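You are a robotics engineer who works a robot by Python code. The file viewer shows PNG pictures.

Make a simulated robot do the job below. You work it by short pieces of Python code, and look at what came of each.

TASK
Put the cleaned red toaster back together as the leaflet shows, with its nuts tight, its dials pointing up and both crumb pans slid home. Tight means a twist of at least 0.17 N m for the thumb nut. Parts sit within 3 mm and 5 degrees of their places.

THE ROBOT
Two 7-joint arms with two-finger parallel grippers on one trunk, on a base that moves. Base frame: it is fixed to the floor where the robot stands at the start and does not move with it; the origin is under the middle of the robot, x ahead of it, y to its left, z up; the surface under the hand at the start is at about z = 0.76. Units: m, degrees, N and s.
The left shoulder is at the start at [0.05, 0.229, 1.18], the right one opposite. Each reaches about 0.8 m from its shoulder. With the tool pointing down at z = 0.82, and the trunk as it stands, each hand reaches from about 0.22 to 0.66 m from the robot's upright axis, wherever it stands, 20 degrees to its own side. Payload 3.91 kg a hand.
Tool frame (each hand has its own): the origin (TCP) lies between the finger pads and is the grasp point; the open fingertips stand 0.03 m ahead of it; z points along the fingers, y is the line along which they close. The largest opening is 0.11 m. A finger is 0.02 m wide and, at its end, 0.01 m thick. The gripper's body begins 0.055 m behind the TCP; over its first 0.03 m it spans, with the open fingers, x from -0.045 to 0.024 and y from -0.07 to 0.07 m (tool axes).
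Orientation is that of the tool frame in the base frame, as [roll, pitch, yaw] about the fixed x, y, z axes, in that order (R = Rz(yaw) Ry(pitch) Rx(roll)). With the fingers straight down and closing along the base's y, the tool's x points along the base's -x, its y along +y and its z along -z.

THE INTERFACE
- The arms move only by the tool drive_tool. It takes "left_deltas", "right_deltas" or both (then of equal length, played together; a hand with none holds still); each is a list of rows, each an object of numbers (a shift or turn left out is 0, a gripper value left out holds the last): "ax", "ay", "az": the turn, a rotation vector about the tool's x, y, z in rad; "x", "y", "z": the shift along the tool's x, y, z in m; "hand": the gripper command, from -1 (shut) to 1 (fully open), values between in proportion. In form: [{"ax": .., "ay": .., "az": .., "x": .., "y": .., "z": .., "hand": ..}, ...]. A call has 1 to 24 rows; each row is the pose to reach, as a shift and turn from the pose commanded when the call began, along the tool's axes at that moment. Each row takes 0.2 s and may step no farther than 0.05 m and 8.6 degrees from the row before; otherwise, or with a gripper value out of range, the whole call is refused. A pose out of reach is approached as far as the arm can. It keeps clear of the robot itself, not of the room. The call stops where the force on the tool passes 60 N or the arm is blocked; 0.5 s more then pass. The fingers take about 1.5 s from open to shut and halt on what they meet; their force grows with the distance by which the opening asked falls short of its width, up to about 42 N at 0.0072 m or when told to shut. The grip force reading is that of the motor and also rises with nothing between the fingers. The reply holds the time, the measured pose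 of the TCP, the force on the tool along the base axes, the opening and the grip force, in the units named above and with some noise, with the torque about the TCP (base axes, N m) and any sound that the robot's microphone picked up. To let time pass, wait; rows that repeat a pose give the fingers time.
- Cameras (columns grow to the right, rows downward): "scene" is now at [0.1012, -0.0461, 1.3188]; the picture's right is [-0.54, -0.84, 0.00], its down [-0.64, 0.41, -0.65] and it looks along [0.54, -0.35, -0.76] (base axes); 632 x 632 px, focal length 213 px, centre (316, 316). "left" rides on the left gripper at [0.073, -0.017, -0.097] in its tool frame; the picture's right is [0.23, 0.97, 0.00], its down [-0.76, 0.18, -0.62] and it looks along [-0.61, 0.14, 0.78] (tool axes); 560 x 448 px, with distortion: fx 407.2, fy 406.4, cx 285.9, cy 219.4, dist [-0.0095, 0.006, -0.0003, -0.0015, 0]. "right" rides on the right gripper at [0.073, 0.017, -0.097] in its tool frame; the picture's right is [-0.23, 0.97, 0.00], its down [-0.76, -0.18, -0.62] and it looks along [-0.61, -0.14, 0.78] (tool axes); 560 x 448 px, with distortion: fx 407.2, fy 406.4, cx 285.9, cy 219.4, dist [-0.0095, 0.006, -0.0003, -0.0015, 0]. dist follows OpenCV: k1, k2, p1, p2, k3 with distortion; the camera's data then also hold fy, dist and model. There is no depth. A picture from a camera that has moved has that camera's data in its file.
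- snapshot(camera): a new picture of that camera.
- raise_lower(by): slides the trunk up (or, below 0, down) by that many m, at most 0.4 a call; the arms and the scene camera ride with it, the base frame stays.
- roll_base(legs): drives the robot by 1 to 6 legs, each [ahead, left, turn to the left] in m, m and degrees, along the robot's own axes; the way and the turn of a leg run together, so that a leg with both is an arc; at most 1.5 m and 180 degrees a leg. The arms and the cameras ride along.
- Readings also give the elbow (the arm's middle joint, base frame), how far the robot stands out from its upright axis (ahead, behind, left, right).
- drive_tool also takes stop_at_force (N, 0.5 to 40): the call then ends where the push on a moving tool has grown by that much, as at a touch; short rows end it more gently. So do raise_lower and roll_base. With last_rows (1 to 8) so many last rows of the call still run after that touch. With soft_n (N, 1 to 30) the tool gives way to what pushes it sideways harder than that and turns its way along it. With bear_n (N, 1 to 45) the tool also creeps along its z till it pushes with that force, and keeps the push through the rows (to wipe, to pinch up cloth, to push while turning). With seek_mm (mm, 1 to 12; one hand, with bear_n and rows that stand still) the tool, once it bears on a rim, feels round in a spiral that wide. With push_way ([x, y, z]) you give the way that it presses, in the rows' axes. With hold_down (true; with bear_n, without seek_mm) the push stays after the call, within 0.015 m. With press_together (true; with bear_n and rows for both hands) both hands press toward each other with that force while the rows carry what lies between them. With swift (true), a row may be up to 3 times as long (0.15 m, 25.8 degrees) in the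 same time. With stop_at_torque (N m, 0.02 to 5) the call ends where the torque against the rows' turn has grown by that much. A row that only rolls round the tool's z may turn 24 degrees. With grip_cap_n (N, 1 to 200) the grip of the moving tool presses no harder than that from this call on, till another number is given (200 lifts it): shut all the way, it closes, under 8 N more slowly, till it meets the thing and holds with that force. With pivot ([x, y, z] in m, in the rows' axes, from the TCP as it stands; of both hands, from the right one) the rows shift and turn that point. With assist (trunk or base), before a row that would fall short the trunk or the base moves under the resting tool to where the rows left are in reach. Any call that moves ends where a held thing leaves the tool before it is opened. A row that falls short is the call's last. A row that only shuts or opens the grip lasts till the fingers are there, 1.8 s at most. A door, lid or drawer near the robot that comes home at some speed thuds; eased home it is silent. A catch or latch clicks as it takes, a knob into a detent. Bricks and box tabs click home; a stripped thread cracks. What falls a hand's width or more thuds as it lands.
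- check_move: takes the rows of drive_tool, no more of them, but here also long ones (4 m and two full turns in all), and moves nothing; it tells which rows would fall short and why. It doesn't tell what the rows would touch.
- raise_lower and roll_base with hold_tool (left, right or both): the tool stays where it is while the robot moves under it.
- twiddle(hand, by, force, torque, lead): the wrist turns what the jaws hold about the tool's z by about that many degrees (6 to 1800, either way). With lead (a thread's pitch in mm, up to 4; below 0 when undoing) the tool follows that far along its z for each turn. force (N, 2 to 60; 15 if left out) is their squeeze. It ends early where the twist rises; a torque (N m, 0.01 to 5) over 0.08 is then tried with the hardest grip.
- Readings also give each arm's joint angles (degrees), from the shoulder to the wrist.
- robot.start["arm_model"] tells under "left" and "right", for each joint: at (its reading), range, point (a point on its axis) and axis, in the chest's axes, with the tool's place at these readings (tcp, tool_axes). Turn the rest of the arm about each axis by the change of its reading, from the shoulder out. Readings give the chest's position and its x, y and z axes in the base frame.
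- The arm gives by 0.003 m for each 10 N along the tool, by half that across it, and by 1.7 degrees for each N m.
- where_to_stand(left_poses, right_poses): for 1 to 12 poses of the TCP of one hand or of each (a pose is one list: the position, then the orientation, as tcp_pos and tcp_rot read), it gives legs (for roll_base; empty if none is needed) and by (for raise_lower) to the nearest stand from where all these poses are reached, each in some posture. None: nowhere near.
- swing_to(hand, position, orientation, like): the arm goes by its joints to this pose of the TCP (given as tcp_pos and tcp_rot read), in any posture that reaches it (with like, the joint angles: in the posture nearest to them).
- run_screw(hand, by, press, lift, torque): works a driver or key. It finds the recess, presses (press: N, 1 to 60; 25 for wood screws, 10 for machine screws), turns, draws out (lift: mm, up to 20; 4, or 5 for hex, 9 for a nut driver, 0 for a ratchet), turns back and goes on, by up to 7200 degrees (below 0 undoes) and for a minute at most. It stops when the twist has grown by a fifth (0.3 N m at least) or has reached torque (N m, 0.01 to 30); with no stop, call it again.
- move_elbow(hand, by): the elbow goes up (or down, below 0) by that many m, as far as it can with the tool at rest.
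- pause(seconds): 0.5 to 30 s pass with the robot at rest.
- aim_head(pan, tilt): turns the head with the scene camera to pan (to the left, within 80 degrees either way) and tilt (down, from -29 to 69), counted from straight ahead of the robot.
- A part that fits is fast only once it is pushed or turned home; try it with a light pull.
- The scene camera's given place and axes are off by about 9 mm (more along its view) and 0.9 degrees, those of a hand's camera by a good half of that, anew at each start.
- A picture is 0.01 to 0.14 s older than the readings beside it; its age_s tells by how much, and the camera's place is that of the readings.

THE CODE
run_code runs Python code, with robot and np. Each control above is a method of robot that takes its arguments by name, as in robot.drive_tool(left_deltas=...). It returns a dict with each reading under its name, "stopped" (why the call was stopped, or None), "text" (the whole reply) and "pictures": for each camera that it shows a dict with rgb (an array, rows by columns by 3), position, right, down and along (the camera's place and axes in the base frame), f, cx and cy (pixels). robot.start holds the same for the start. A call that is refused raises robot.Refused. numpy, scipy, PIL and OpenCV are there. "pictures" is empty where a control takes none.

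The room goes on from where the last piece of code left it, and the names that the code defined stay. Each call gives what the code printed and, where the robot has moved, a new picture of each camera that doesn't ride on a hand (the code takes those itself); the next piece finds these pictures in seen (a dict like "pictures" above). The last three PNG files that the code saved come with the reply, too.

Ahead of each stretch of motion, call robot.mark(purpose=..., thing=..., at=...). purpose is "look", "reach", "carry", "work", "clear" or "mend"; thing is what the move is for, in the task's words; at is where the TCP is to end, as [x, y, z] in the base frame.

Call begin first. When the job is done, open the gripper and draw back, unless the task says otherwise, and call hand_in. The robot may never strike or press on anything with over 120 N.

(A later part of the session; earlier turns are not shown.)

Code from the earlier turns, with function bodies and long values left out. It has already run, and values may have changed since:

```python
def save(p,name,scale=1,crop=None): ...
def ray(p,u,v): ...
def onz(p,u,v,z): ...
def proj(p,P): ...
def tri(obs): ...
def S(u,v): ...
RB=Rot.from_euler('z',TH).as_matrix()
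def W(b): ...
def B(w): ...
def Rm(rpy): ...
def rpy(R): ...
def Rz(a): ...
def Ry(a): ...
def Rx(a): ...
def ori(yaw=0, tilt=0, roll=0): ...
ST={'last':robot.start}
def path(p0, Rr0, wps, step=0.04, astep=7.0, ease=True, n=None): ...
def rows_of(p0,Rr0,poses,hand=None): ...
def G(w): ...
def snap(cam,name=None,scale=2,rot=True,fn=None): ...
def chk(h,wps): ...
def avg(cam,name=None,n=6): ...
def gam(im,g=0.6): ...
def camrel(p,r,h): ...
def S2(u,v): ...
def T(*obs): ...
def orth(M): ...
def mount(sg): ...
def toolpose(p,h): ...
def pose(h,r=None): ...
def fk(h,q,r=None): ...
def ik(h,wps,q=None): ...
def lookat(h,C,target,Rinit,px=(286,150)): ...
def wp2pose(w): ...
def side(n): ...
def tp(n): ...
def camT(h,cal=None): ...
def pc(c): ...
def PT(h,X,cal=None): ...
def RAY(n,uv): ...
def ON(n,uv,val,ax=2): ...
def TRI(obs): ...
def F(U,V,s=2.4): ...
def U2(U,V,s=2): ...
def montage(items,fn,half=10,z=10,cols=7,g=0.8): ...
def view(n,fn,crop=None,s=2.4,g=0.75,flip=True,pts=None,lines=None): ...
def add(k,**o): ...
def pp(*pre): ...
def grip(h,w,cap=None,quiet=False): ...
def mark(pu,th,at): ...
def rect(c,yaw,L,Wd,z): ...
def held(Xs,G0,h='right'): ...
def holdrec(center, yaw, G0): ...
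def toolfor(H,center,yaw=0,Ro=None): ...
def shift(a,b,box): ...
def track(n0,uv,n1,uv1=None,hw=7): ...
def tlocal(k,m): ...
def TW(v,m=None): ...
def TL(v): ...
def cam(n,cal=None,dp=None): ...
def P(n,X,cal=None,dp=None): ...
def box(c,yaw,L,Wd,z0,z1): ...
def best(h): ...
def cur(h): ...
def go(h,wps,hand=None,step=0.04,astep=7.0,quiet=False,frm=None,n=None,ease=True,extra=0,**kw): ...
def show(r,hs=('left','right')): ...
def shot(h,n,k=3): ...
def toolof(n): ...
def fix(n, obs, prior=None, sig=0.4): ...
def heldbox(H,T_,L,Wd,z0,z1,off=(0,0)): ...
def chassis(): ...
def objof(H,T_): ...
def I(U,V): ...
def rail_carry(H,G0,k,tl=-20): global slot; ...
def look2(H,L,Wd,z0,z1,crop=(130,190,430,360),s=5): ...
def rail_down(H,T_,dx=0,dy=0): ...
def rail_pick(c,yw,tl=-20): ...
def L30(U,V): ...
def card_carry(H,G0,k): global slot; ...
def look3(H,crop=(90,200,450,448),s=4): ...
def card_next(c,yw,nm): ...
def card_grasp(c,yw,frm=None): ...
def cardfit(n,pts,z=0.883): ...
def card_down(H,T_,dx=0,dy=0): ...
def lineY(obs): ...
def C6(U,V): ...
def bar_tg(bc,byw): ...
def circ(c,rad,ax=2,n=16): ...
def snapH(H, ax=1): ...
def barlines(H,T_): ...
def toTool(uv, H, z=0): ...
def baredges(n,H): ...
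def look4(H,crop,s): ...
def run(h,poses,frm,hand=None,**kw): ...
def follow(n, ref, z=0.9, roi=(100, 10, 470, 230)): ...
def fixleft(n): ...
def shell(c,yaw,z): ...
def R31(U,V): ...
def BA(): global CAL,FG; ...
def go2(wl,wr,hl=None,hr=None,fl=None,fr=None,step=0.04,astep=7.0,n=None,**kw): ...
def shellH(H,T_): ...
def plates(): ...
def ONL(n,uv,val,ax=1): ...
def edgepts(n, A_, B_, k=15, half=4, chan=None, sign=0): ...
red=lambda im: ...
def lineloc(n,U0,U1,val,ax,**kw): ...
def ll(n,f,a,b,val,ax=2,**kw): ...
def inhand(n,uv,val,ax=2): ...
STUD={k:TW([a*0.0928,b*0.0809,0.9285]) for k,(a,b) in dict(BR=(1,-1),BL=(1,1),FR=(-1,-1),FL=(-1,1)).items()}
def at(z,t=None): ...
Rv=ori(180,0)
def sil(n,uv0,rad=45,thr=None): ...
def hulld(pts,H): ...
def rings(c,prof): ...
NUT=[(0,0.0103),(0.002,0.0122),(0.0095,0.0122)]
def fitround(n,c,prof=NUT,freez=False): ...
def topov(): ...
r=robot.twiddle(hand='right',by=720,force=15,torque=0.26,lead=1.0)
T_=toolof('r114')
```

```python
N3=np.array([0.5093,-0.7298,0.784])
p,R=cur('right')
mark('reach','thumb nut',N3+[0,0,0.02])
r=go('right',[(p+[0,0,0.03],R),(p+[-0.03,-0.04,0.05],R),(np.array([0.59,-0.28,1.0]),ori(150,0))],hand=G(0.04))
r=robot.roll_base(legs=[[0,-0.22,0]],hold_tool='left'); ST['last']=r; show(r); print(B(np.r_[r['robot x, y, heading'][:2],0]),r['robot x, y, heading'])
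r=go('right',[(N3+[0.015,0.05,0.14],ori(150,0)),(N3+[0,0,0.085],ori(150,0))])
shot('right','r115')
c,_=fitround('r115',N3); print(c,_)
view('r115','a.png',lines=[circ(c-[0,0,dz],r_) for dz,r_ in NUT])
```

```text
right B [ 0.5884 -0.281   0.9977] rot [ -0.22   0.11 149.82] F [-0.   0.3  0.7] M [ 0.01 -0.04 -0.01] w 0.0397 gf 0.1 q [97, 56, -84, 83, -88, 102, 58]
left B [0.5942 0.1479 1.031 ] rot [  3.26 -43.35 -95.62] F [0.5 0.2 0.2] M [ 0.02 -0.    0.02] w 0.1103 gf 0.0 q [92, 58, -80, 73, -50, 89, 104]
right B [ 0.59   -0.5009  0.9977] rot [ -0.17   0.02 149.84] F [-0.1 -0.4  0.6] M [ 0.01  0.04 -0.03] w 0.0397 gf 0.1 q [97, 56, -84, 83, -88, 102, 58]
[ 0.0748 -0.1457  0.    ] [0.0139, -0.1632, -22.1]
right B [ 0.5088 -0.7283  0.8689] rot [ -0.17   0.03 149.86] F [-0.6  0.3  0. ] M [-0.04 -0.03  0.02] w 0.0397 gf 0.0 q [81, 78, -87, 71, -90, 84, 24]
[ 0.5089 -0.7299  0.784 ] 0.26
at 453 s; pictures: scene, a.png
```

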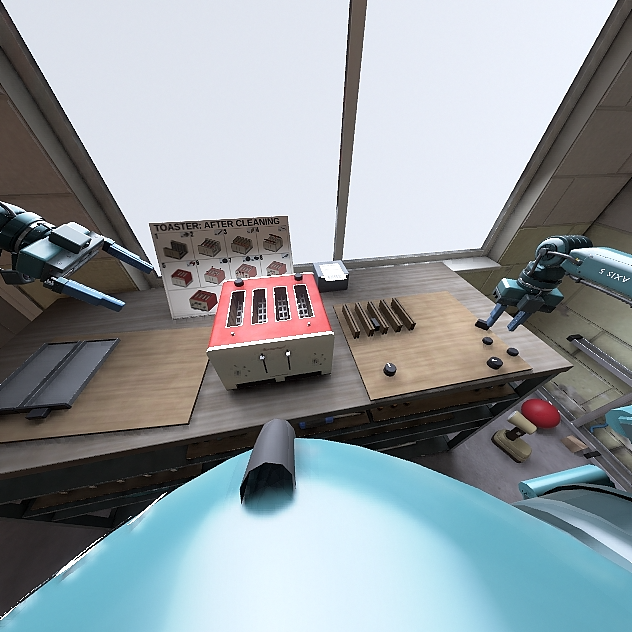

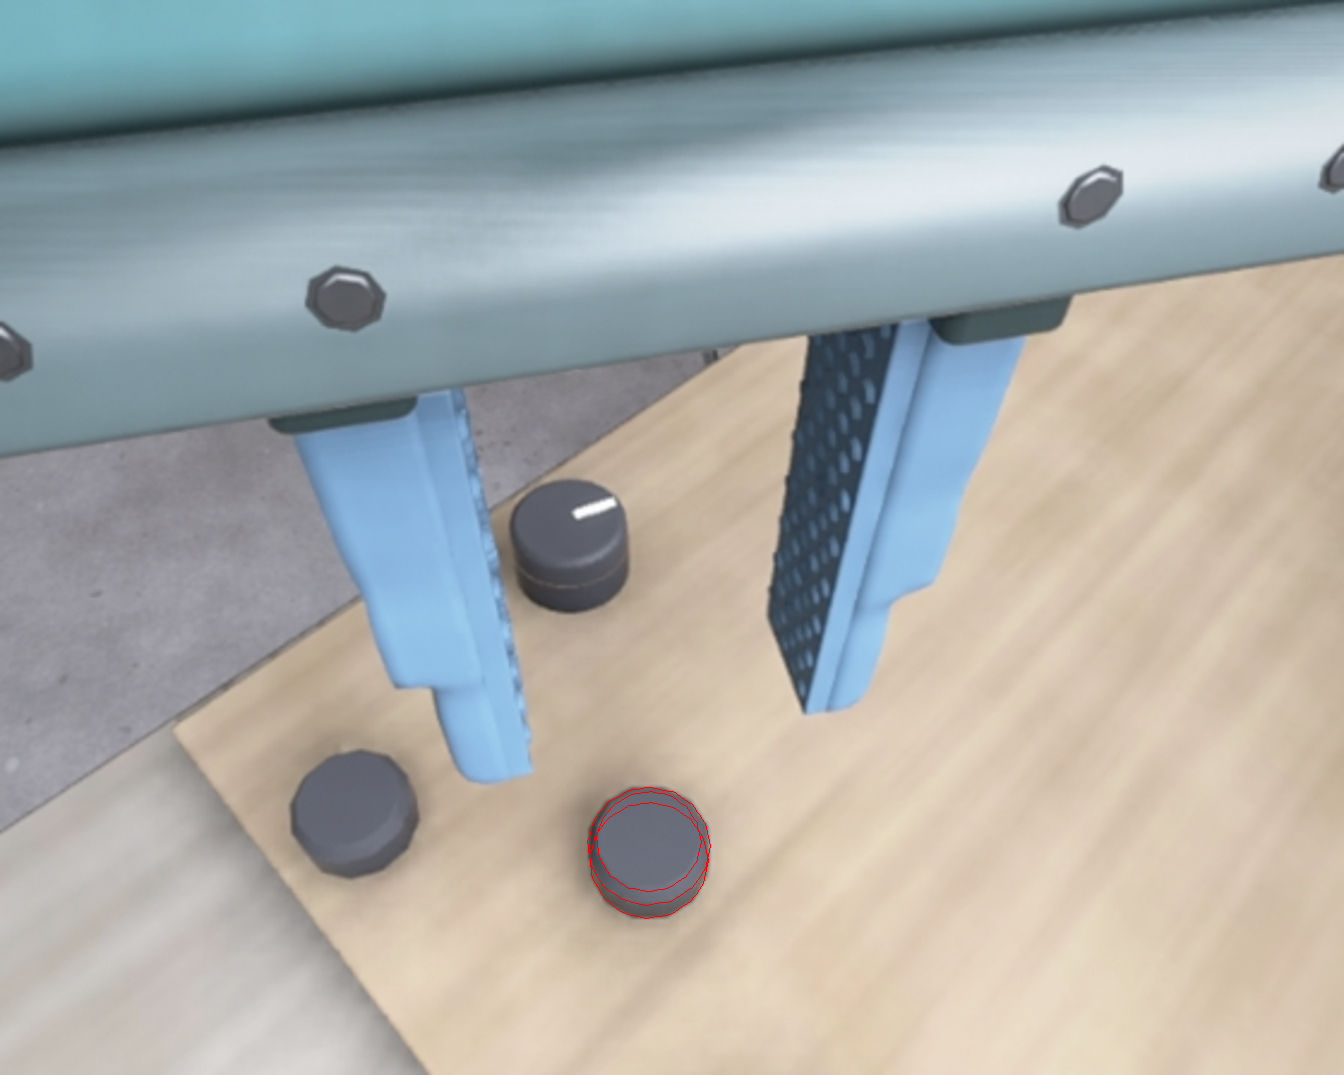

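```python
N4,_=fitround('r115',ON('r115',F(354,805),0.784)); print('N4',N4,_)
def picknut(c,nfrom,n2,Rg):
    T0=toolof(nfrom)
    r=run('right',[(np.array([c[0],c[1],z]),Rg) for z in (0.85,0.825,0.81,0.8045)],T0)
    shot('right',n2); T0=toolof(n2); c2,e=fitround(n2,c); d=(RB.T@T0[1]).T@(c2-T0[0]); print(c2,e,d)
    assert np.abs(d[:2]).max()<0.004
    dz=float(np.clip(d[2]-0.0205,-0.002,0.002))
    r=robot.drive_tool(right_deltas=[dict(x=float(d[0]),y=float(d[1]),z=dz,hand=G(0.03)),dict(x=float(d[0]),y=float(d[1]),z=dz,hand=-1)]); ST['last']=r; show(r,('right',))
    assert 0.021<r['right_grip_width']<0.027
Rg=ori(150,0); picknut(c,'r115','r116',Rg)
p,_=cur('right'); s=STUD['FL']; mark('carry','thumb nut',s+[0,0,0.032])
wps=[(p+[0,0.005,0.06],Rg),(np.array([0.51,-0.52,0.98]),ori(160,0)),(np.array([0.515,-0.30,1.01]),ori(170,0)),(s+[0,-0.05,0.075],Rv),(s+[0,0,0.05],Rv)]
print(ik('right',wps))
r=go('right',wps,step=0.046,n=24)
shot('right','r117');shot('left','l117'); T_=toolof('r117'); print(TL(T_[0]))
view('r117','a.png',pts=list(STUD.values()),lines=topov())
fb=view('r117','c.png',crop=(230,230,330,340),s=10,g=0.7)
view('l117','b.png',crop=(330,270,450,380),s=9,pts=list(STUD.values()))
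```

```text
N4 [ 0.4615 -0.7687  0.784 ] 0.4
right B [ 0.5078 -0.7294  0.8044] rot [  0.11  -0.03 150.13] F [ 0.7  0.5 -0.4] M [ 0.02 -0.01  0.  ] w 0.0397 gf 0.1 q [73, 75, -89, 68, -88, 75, 22]
[ 0.5088 -0.7296  0.784 ] 0.46 [ 0.001  -0.0004  0.0204]
right B [ 0.5093 -0.7304  0.8055] rot [  0.1   -0.04 150.08] F [-0.1  0.3 -0.2] M [0.01 0.   0.  ] w 0.0238 gf 41.8 q [73, 75, -89, 67, -88, 75, 22]
[ 95.  -5. -84.  72. -87.  97.  78.]
right B [ 0.5157 -0.0399  0.9766] rot [  0.27  -0.08 179.78] F [ 0.3  0.5 -0.3] M [-0.02  0.    0.02] w 0.0238 gf 41.8 q [97, -5, -86, 72, -85, 96, 78]
[-0.0939  0.0813  0.9766]
at 460 s; pictures: scene, a.png, c.png, b.png
```

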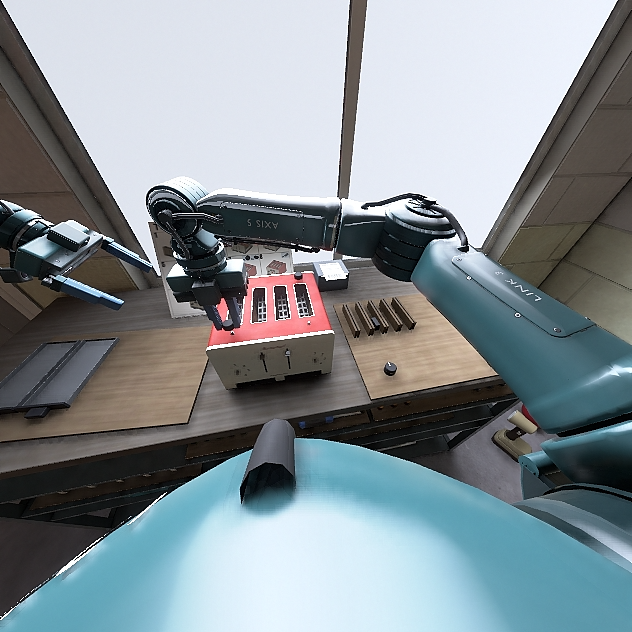

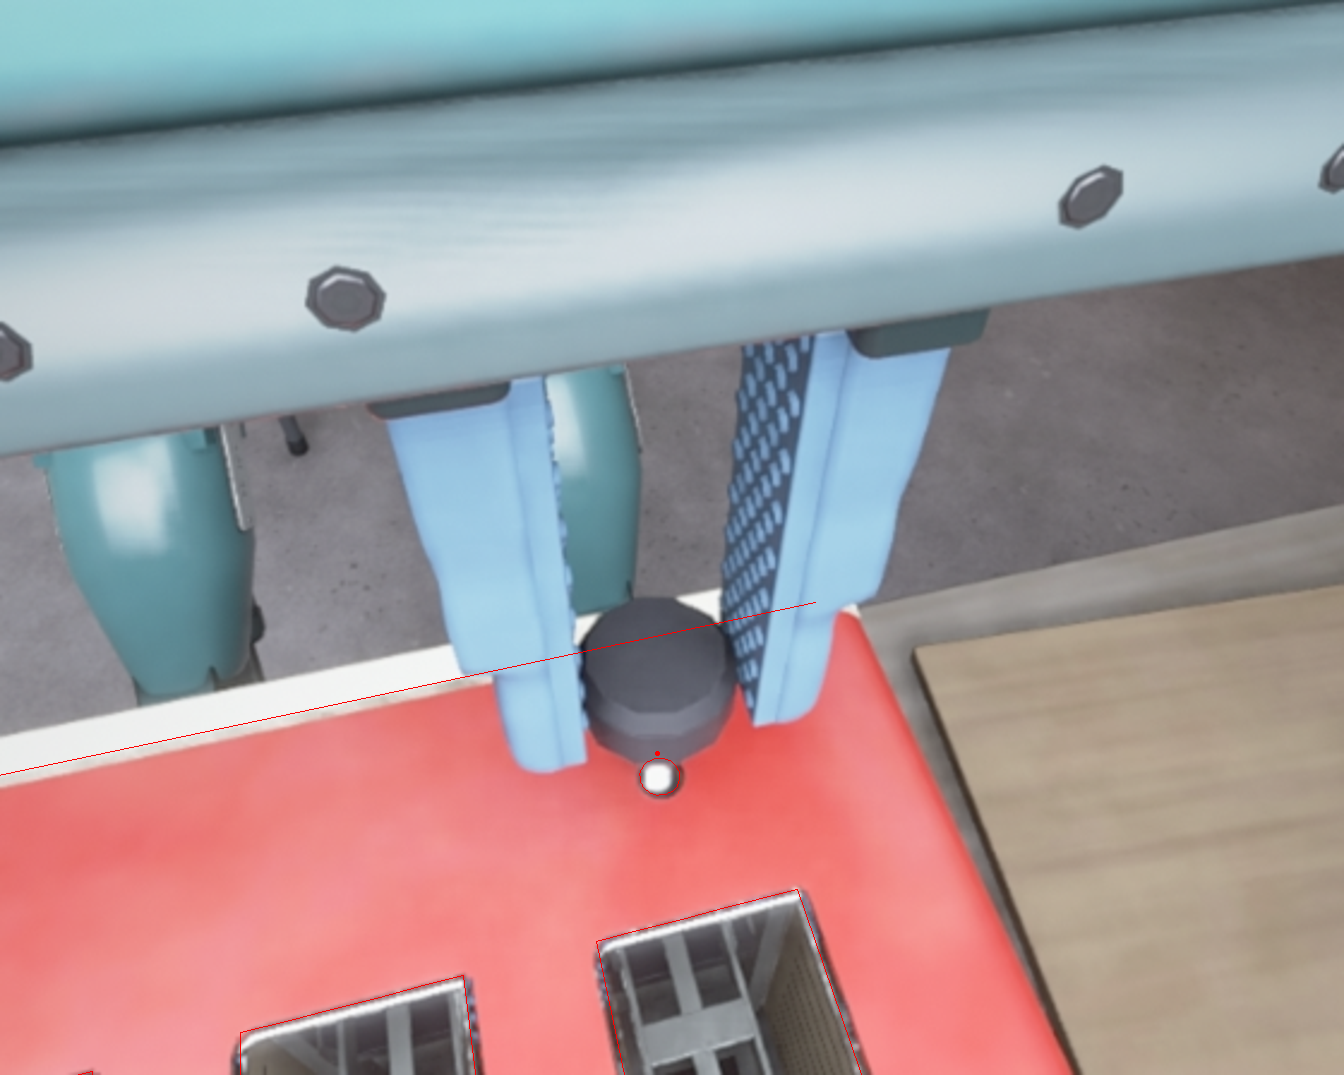

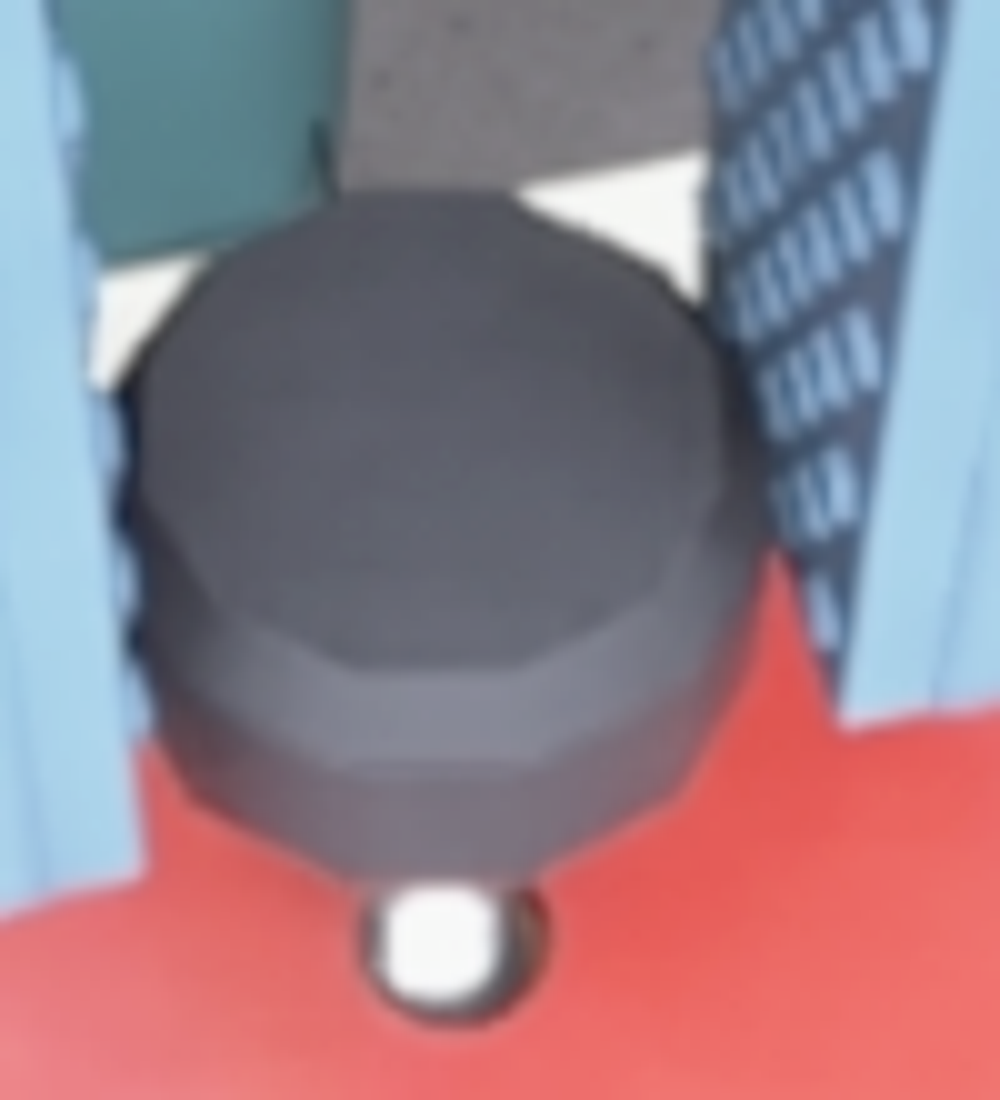

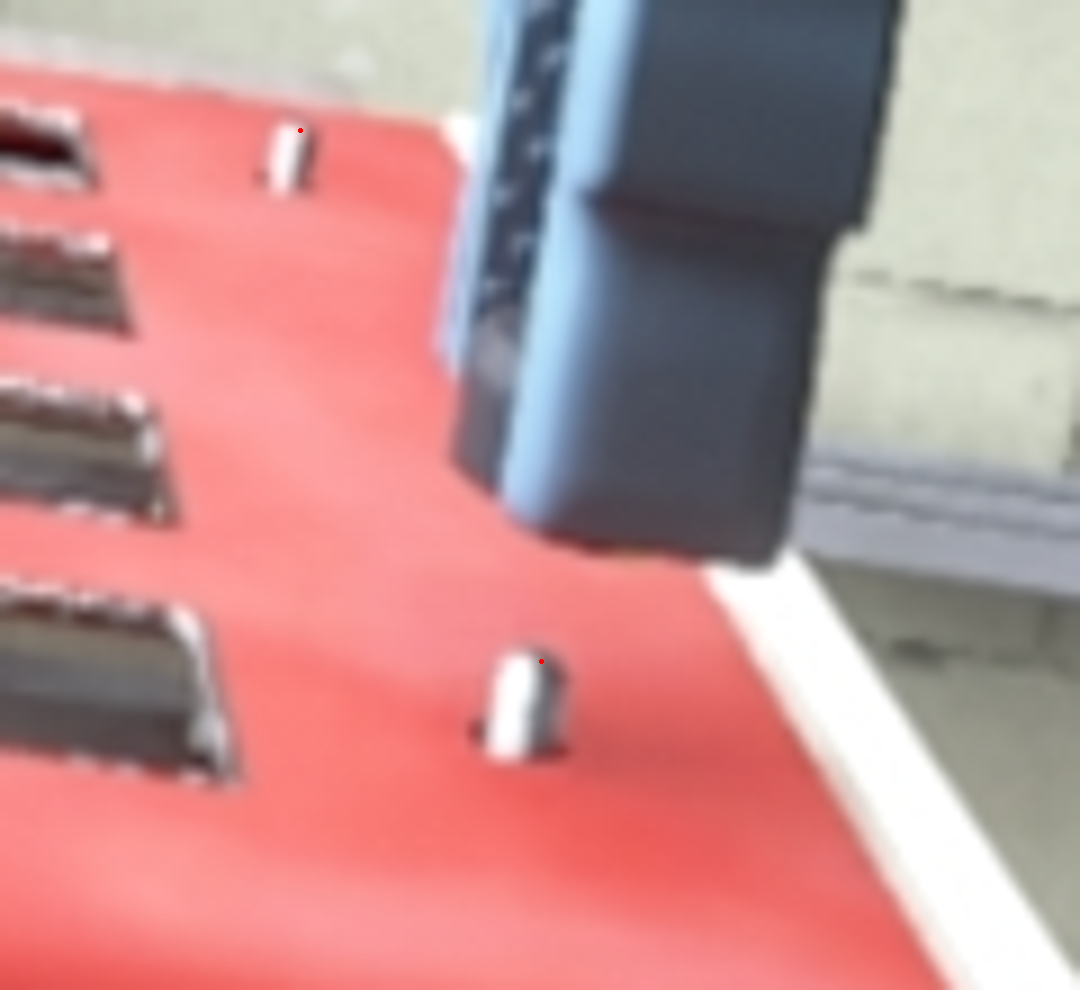

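```python
tgt=TW([-0.0923,0.0810,0])
r=run('right',[(at(z),Rv) for z in (0.971,0.967,0.964,0.961,0.958,0.955,0.952)],T_,stop_at_force=4)
shot('right','r118');shot('left','l118'); T_=toolof('r118'); print(TL(T_[0]))
view('r118','a.png',lines=topov())
view('l118','b.png',crop=(330,270,450,380),s=9)
```

```text
STOPPED: stopped in row 6 (right hand): the force on the tool changed by as much as was asked; the commanded pose now lies on the row's line, as far along as the tool got
right B [ 0.5177 -0.0403  0.9616] rot [  -0.22    0.04 -179.64] F [-0.   0.9  0.2] M [-0.06  0.03  0.02] w 0.0238 gf 41.8 q [95, -5, -87, 72, -86, 94, 78]
  > stopped in row 6 (right hand): the force on the tool changed by as much as was asked; the commanded pose now lies on the row's line, as far along as the tool got
[-0.0919  0.0809  0.9616]
at 462 s; pictures: scene, a.png, b.png
```

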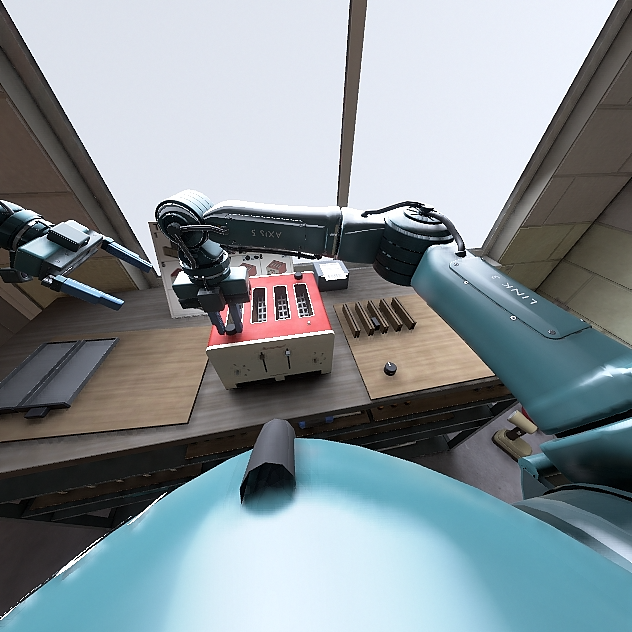

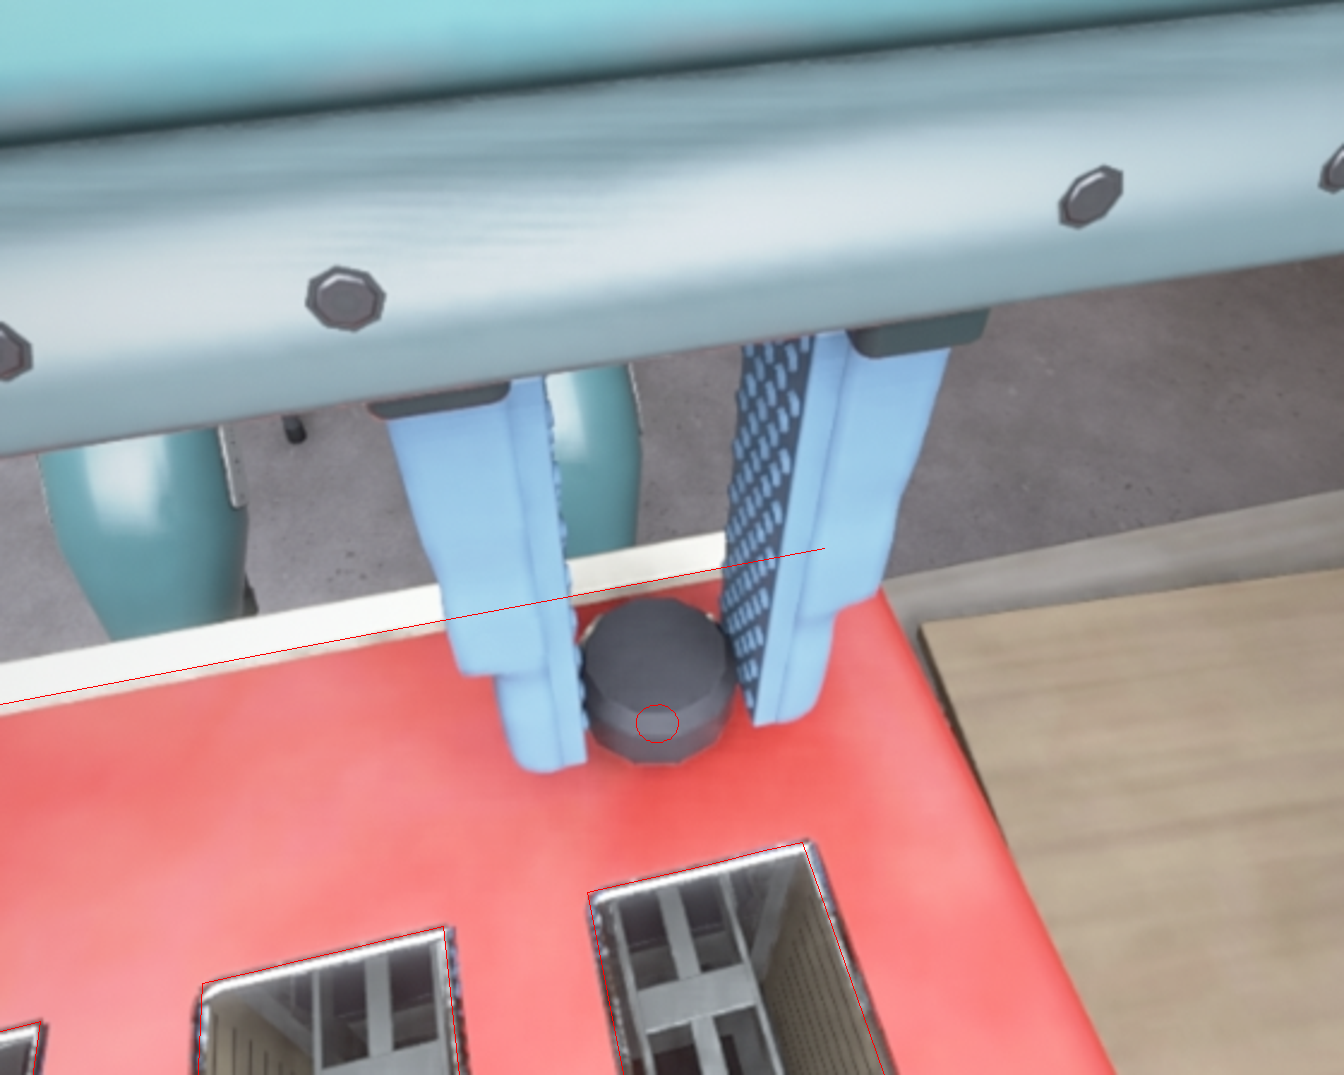

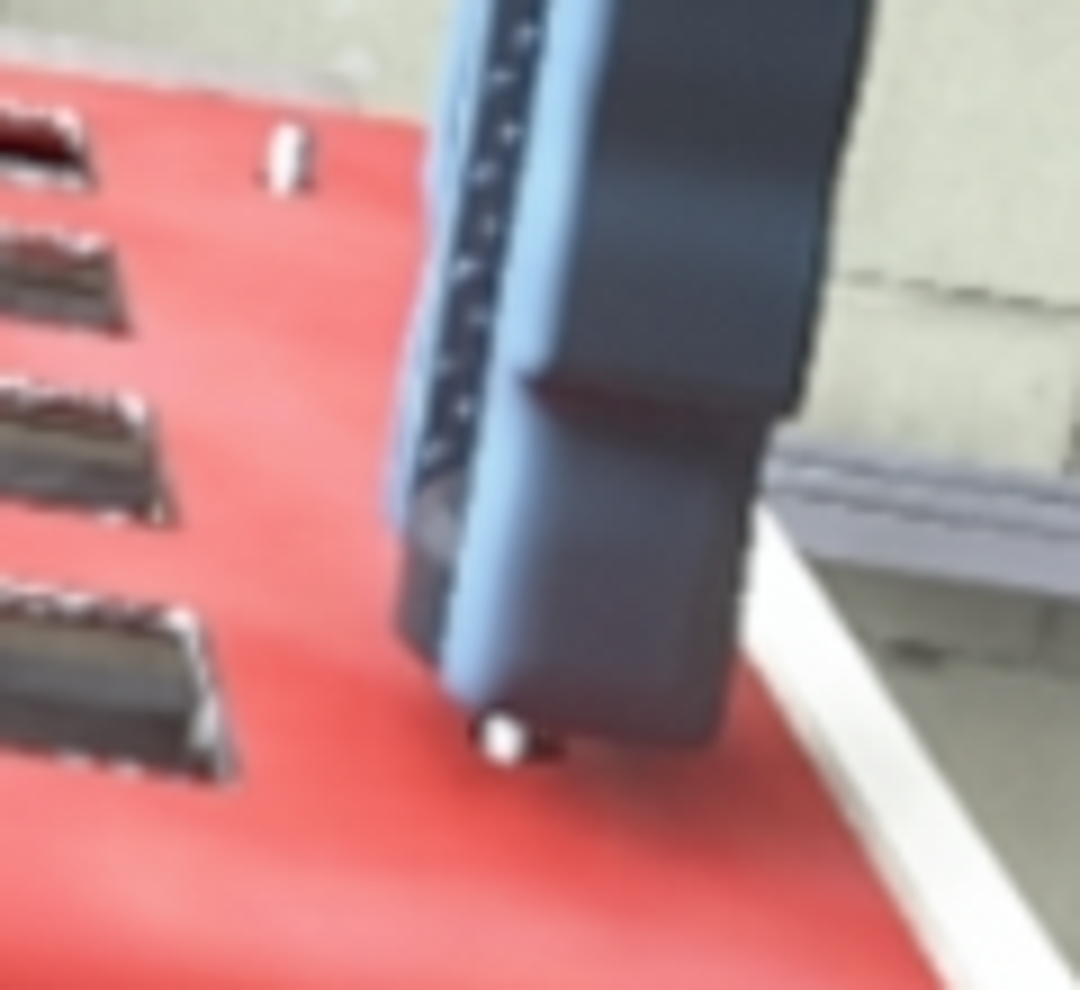

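```python
def screw():
    tot=0
    for i in range(3):
        r=robot.twiddle(hand='right',by=1800 if i==0 else 720,force=15,torque=0.26,lead=1.0); ST['last']=r; show(r,('right',))
        tot+=r.get('fingers rolled',0)
        if r['stopped'] or tot>1700: break
    print('total',tot)
mark('work','thumb nut',at(0.957))
screw()
shot('right','r119');shot('left','l119'); T_=toolof('r119'); print(TL(T_[0]))
view('r119','a.png')
view('l119','b.png',crop=(330,270,450,380),s=9)
```

```text
right B [ 0.5172 -0.0402  0.958 ] rot [ -0.49   0.63 109.65] F [-0.   0.1  0. ] M [-0.01 -0.   -0.02] w 0.0382 gf 0.1 q [100, -5, -93, 73, -80, 89, 148]
  > fingers rolled: 1150.0
  > strokes: 7
STOPPED: the twist at the wrist rose to the torque asked for
right B [ 0.5174 -0.0399  0.9575] rot [   0.81    0.33 -103.81] F [-0.1  0.5 -0.1] M [0.02 0.01 0.  ] w 0.0385 gf 0.1 q [97, -5, -89, 73, -85, 92, 2]
  > fingers rolled: 389.0
  > strokes: 5
  > stopped: the twist at the wrist rose to the torque asked for
total 1539.0
[-0.0921  0.0813  0.9575]
at 573 s; pictures: scene, a.png, b.png
```

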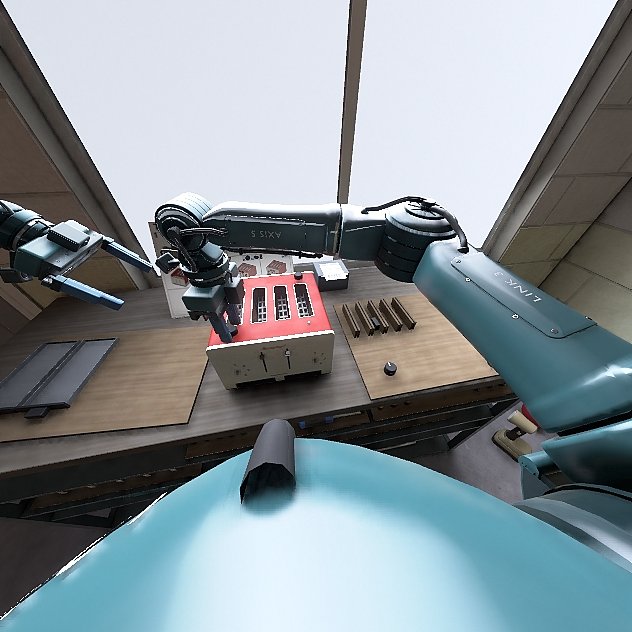

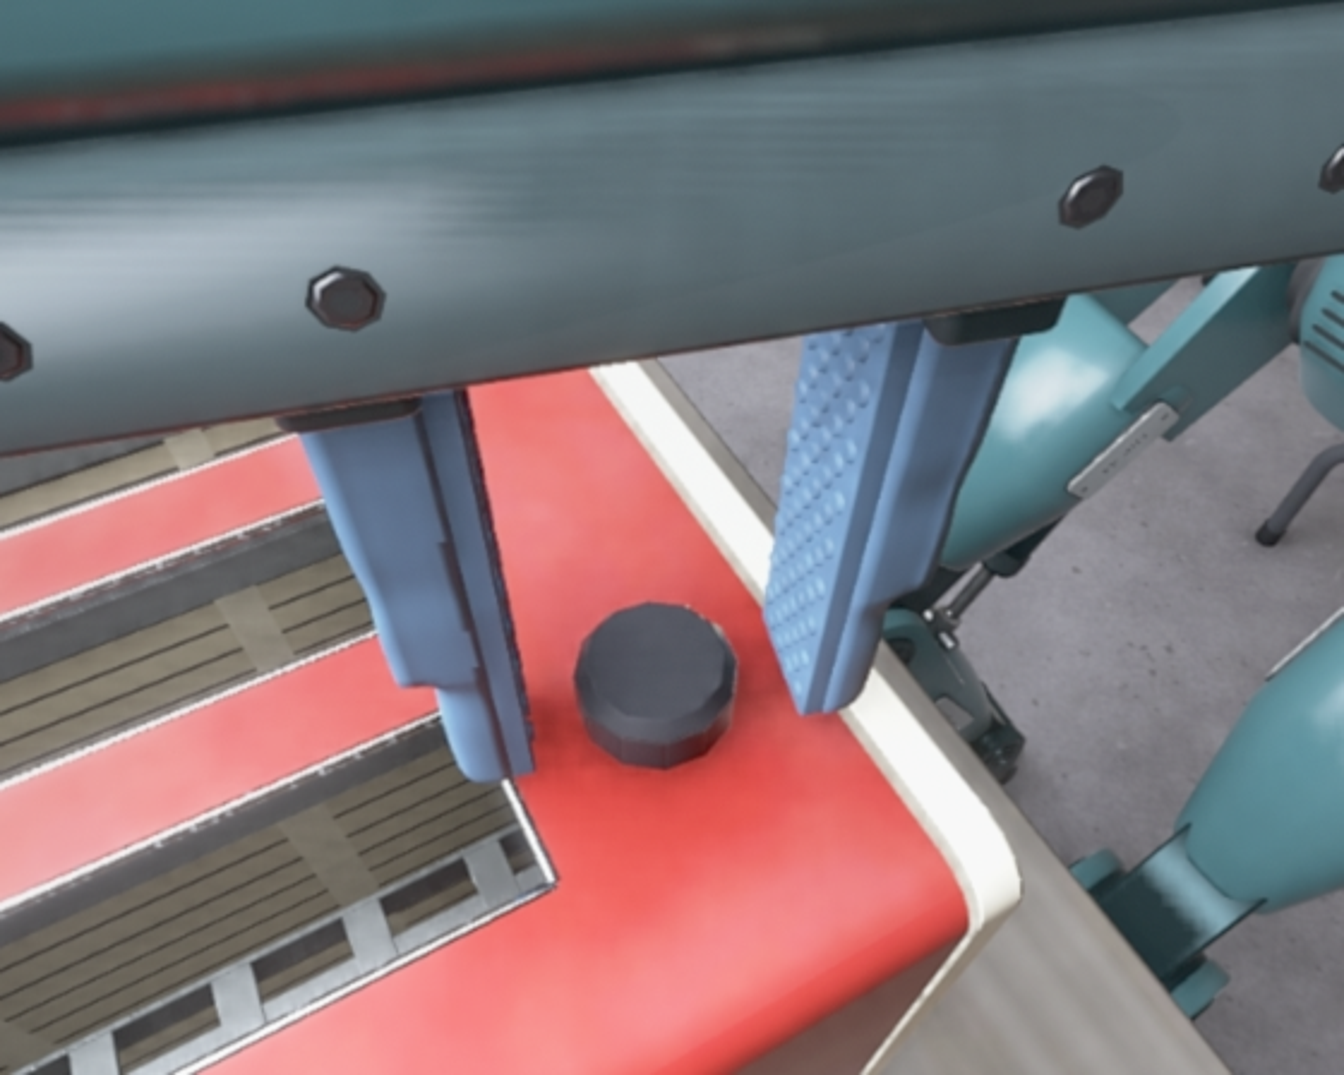

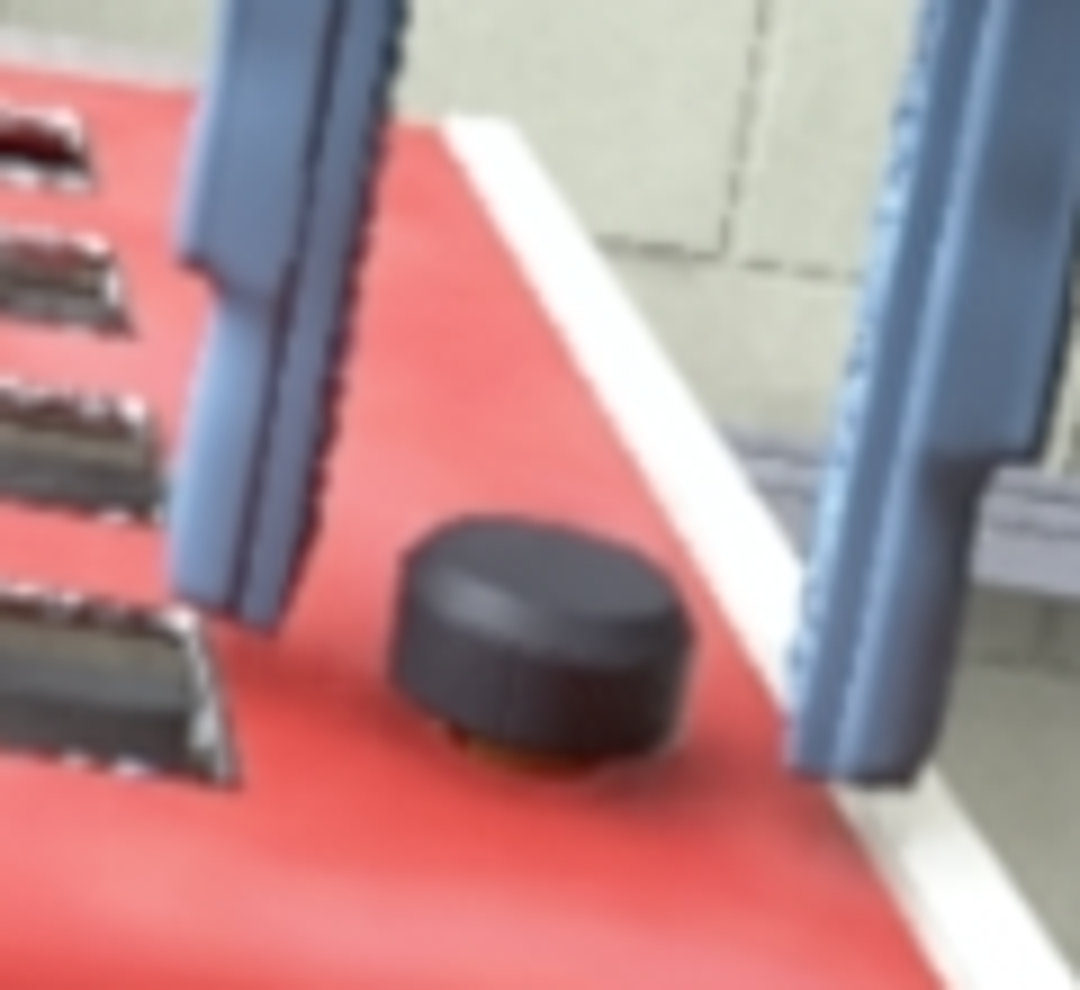

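```python
p,R=cur('right'); Rg=ori(190,0)
mark('reach','thumb nut',N4+[0,0,0.02])
wps=[(p+[0,0,0.03],R),(p+[-0.005,-0.07,0.05],ori(248,0)),(np.array([0.49,-0.36,1.0]),ori(222,0)),(N4+[0.005,0.08,0.15],ori(195,0)),(N4+[0,0,0.085],Rg)]
print(ik('right',wps))
r=go('right',wps,hand=G(0.04),n=24)
shot('right','r120')
c,_=fitround('r120',N4); print(c,_)
view('r120','a.png',lines=[circ(c-[0,0,dz],r_) for dz,r_ in NUT])
```

```text
[ 88.  85. -95.  73. -88.  83. -23.]
right B [ 0.4615 -0.7692  0.8714] rot [   0.13    0.   -170.06] F [-0.1 -0.3  0.2] M [-0.04  0.02 -0.02] w 0.04 gf 0.0 q [82, 86, -88, 72, -89, 84, -23]
[ 0.4612 -0.7685  0.784 ] 0.35
at 578 s; pictures: scene, a.png
```

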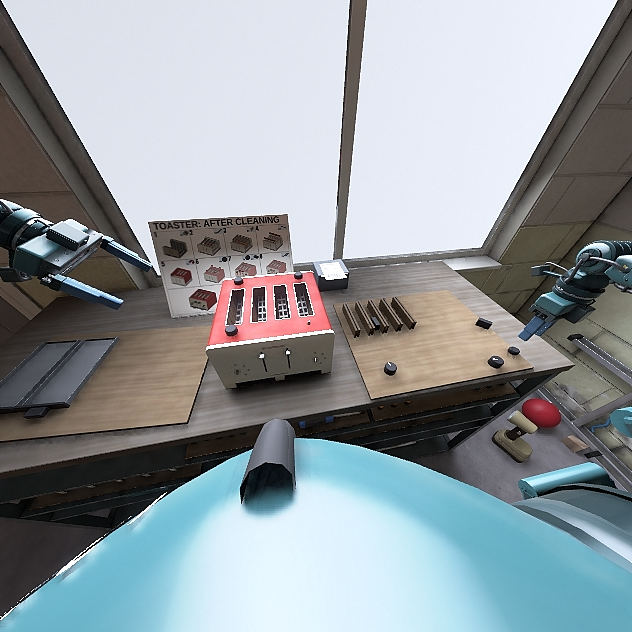

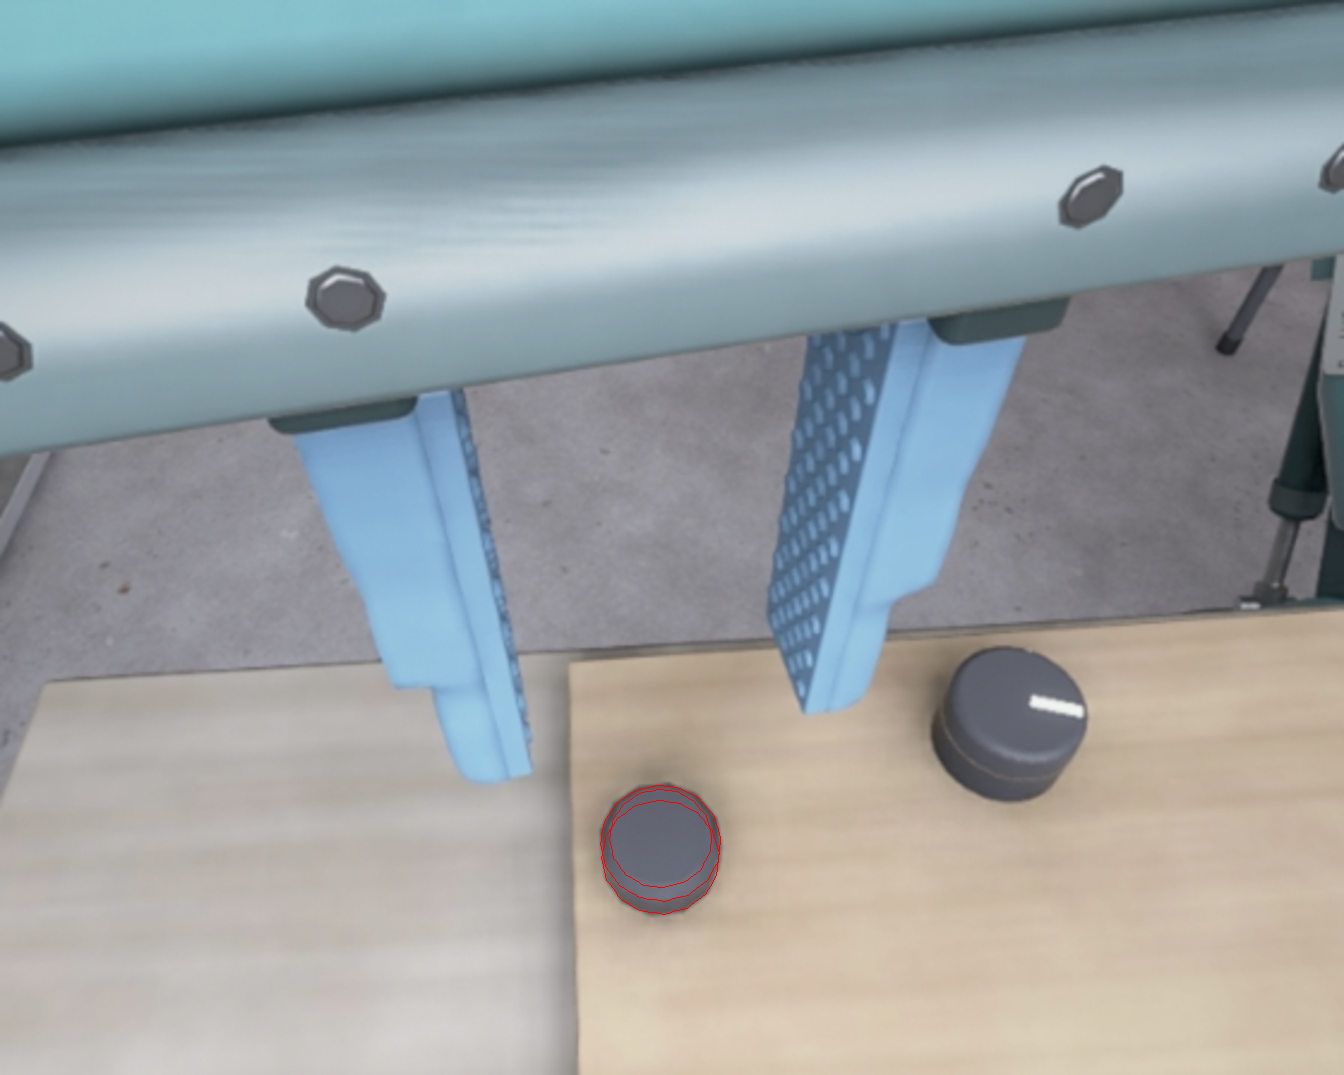

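```python
picknut(c,'r120','r121',Rg)
p,_=cur('right'); s=STUD['FR']; mark('carry','thumb nut',s+[0,0,0.032])
wps=[(p+[0,0.003,0.06],Rg),(np.array([0.48,-0.58,0.97]),ori(190,0)),(np.array([0.51,-0.34,1.005]),ori(185,0)),(s+[0,-0.04,0.072],Rv),(s+[0,0,0.05],Rv)]
r=go('right',wps,step=0.045)
shot('right','r122');shot('left','l122'); T_=toolof('r122'); print(TL(T_[0]))
view('r122','a.png',pts=list(STUD.values()),lines=topov())
fb=view('r122','c.png',crop=(230,230,330,340),s=10,g=0.7)
```

```text
right B [ 0.4606 -0.7681  0.8031] rot [   0.11    0.03 -170.05] F [-0.7  0.1 -0.8] M [-0.02 -0.03 -0.02] w 0.04 gf 0.0 q [74, 83, -92, 70, -86, 73, -24]
[ 0.4616 -0.7691  0.784 ] 0.57 [0.0008 0.0011 0.0191]
right B [ 0.4613 -0.7685  0.8048] rot [   0.15    0.04 -170.05] F [-0.5  0.1  0.2] M [-0.    0.01  0.01] w 0.0237 gf 41.7 q [74, 83, -92, 70, -86, 73, -24]
right B [ 0.5187 -0.202   0.9801] rot [  -0.4    -0.13 -179.86] F [-0.4  0.1  0.3] M [-0.02 -0.02 -0.02] w 0.0237 gf 41.7 q [95, 24, -82, 97, -84, 98, 74]
[-0.0935 -0.0808  0.9801]
at 583 s; pictures: scene, a.png, c.png
```

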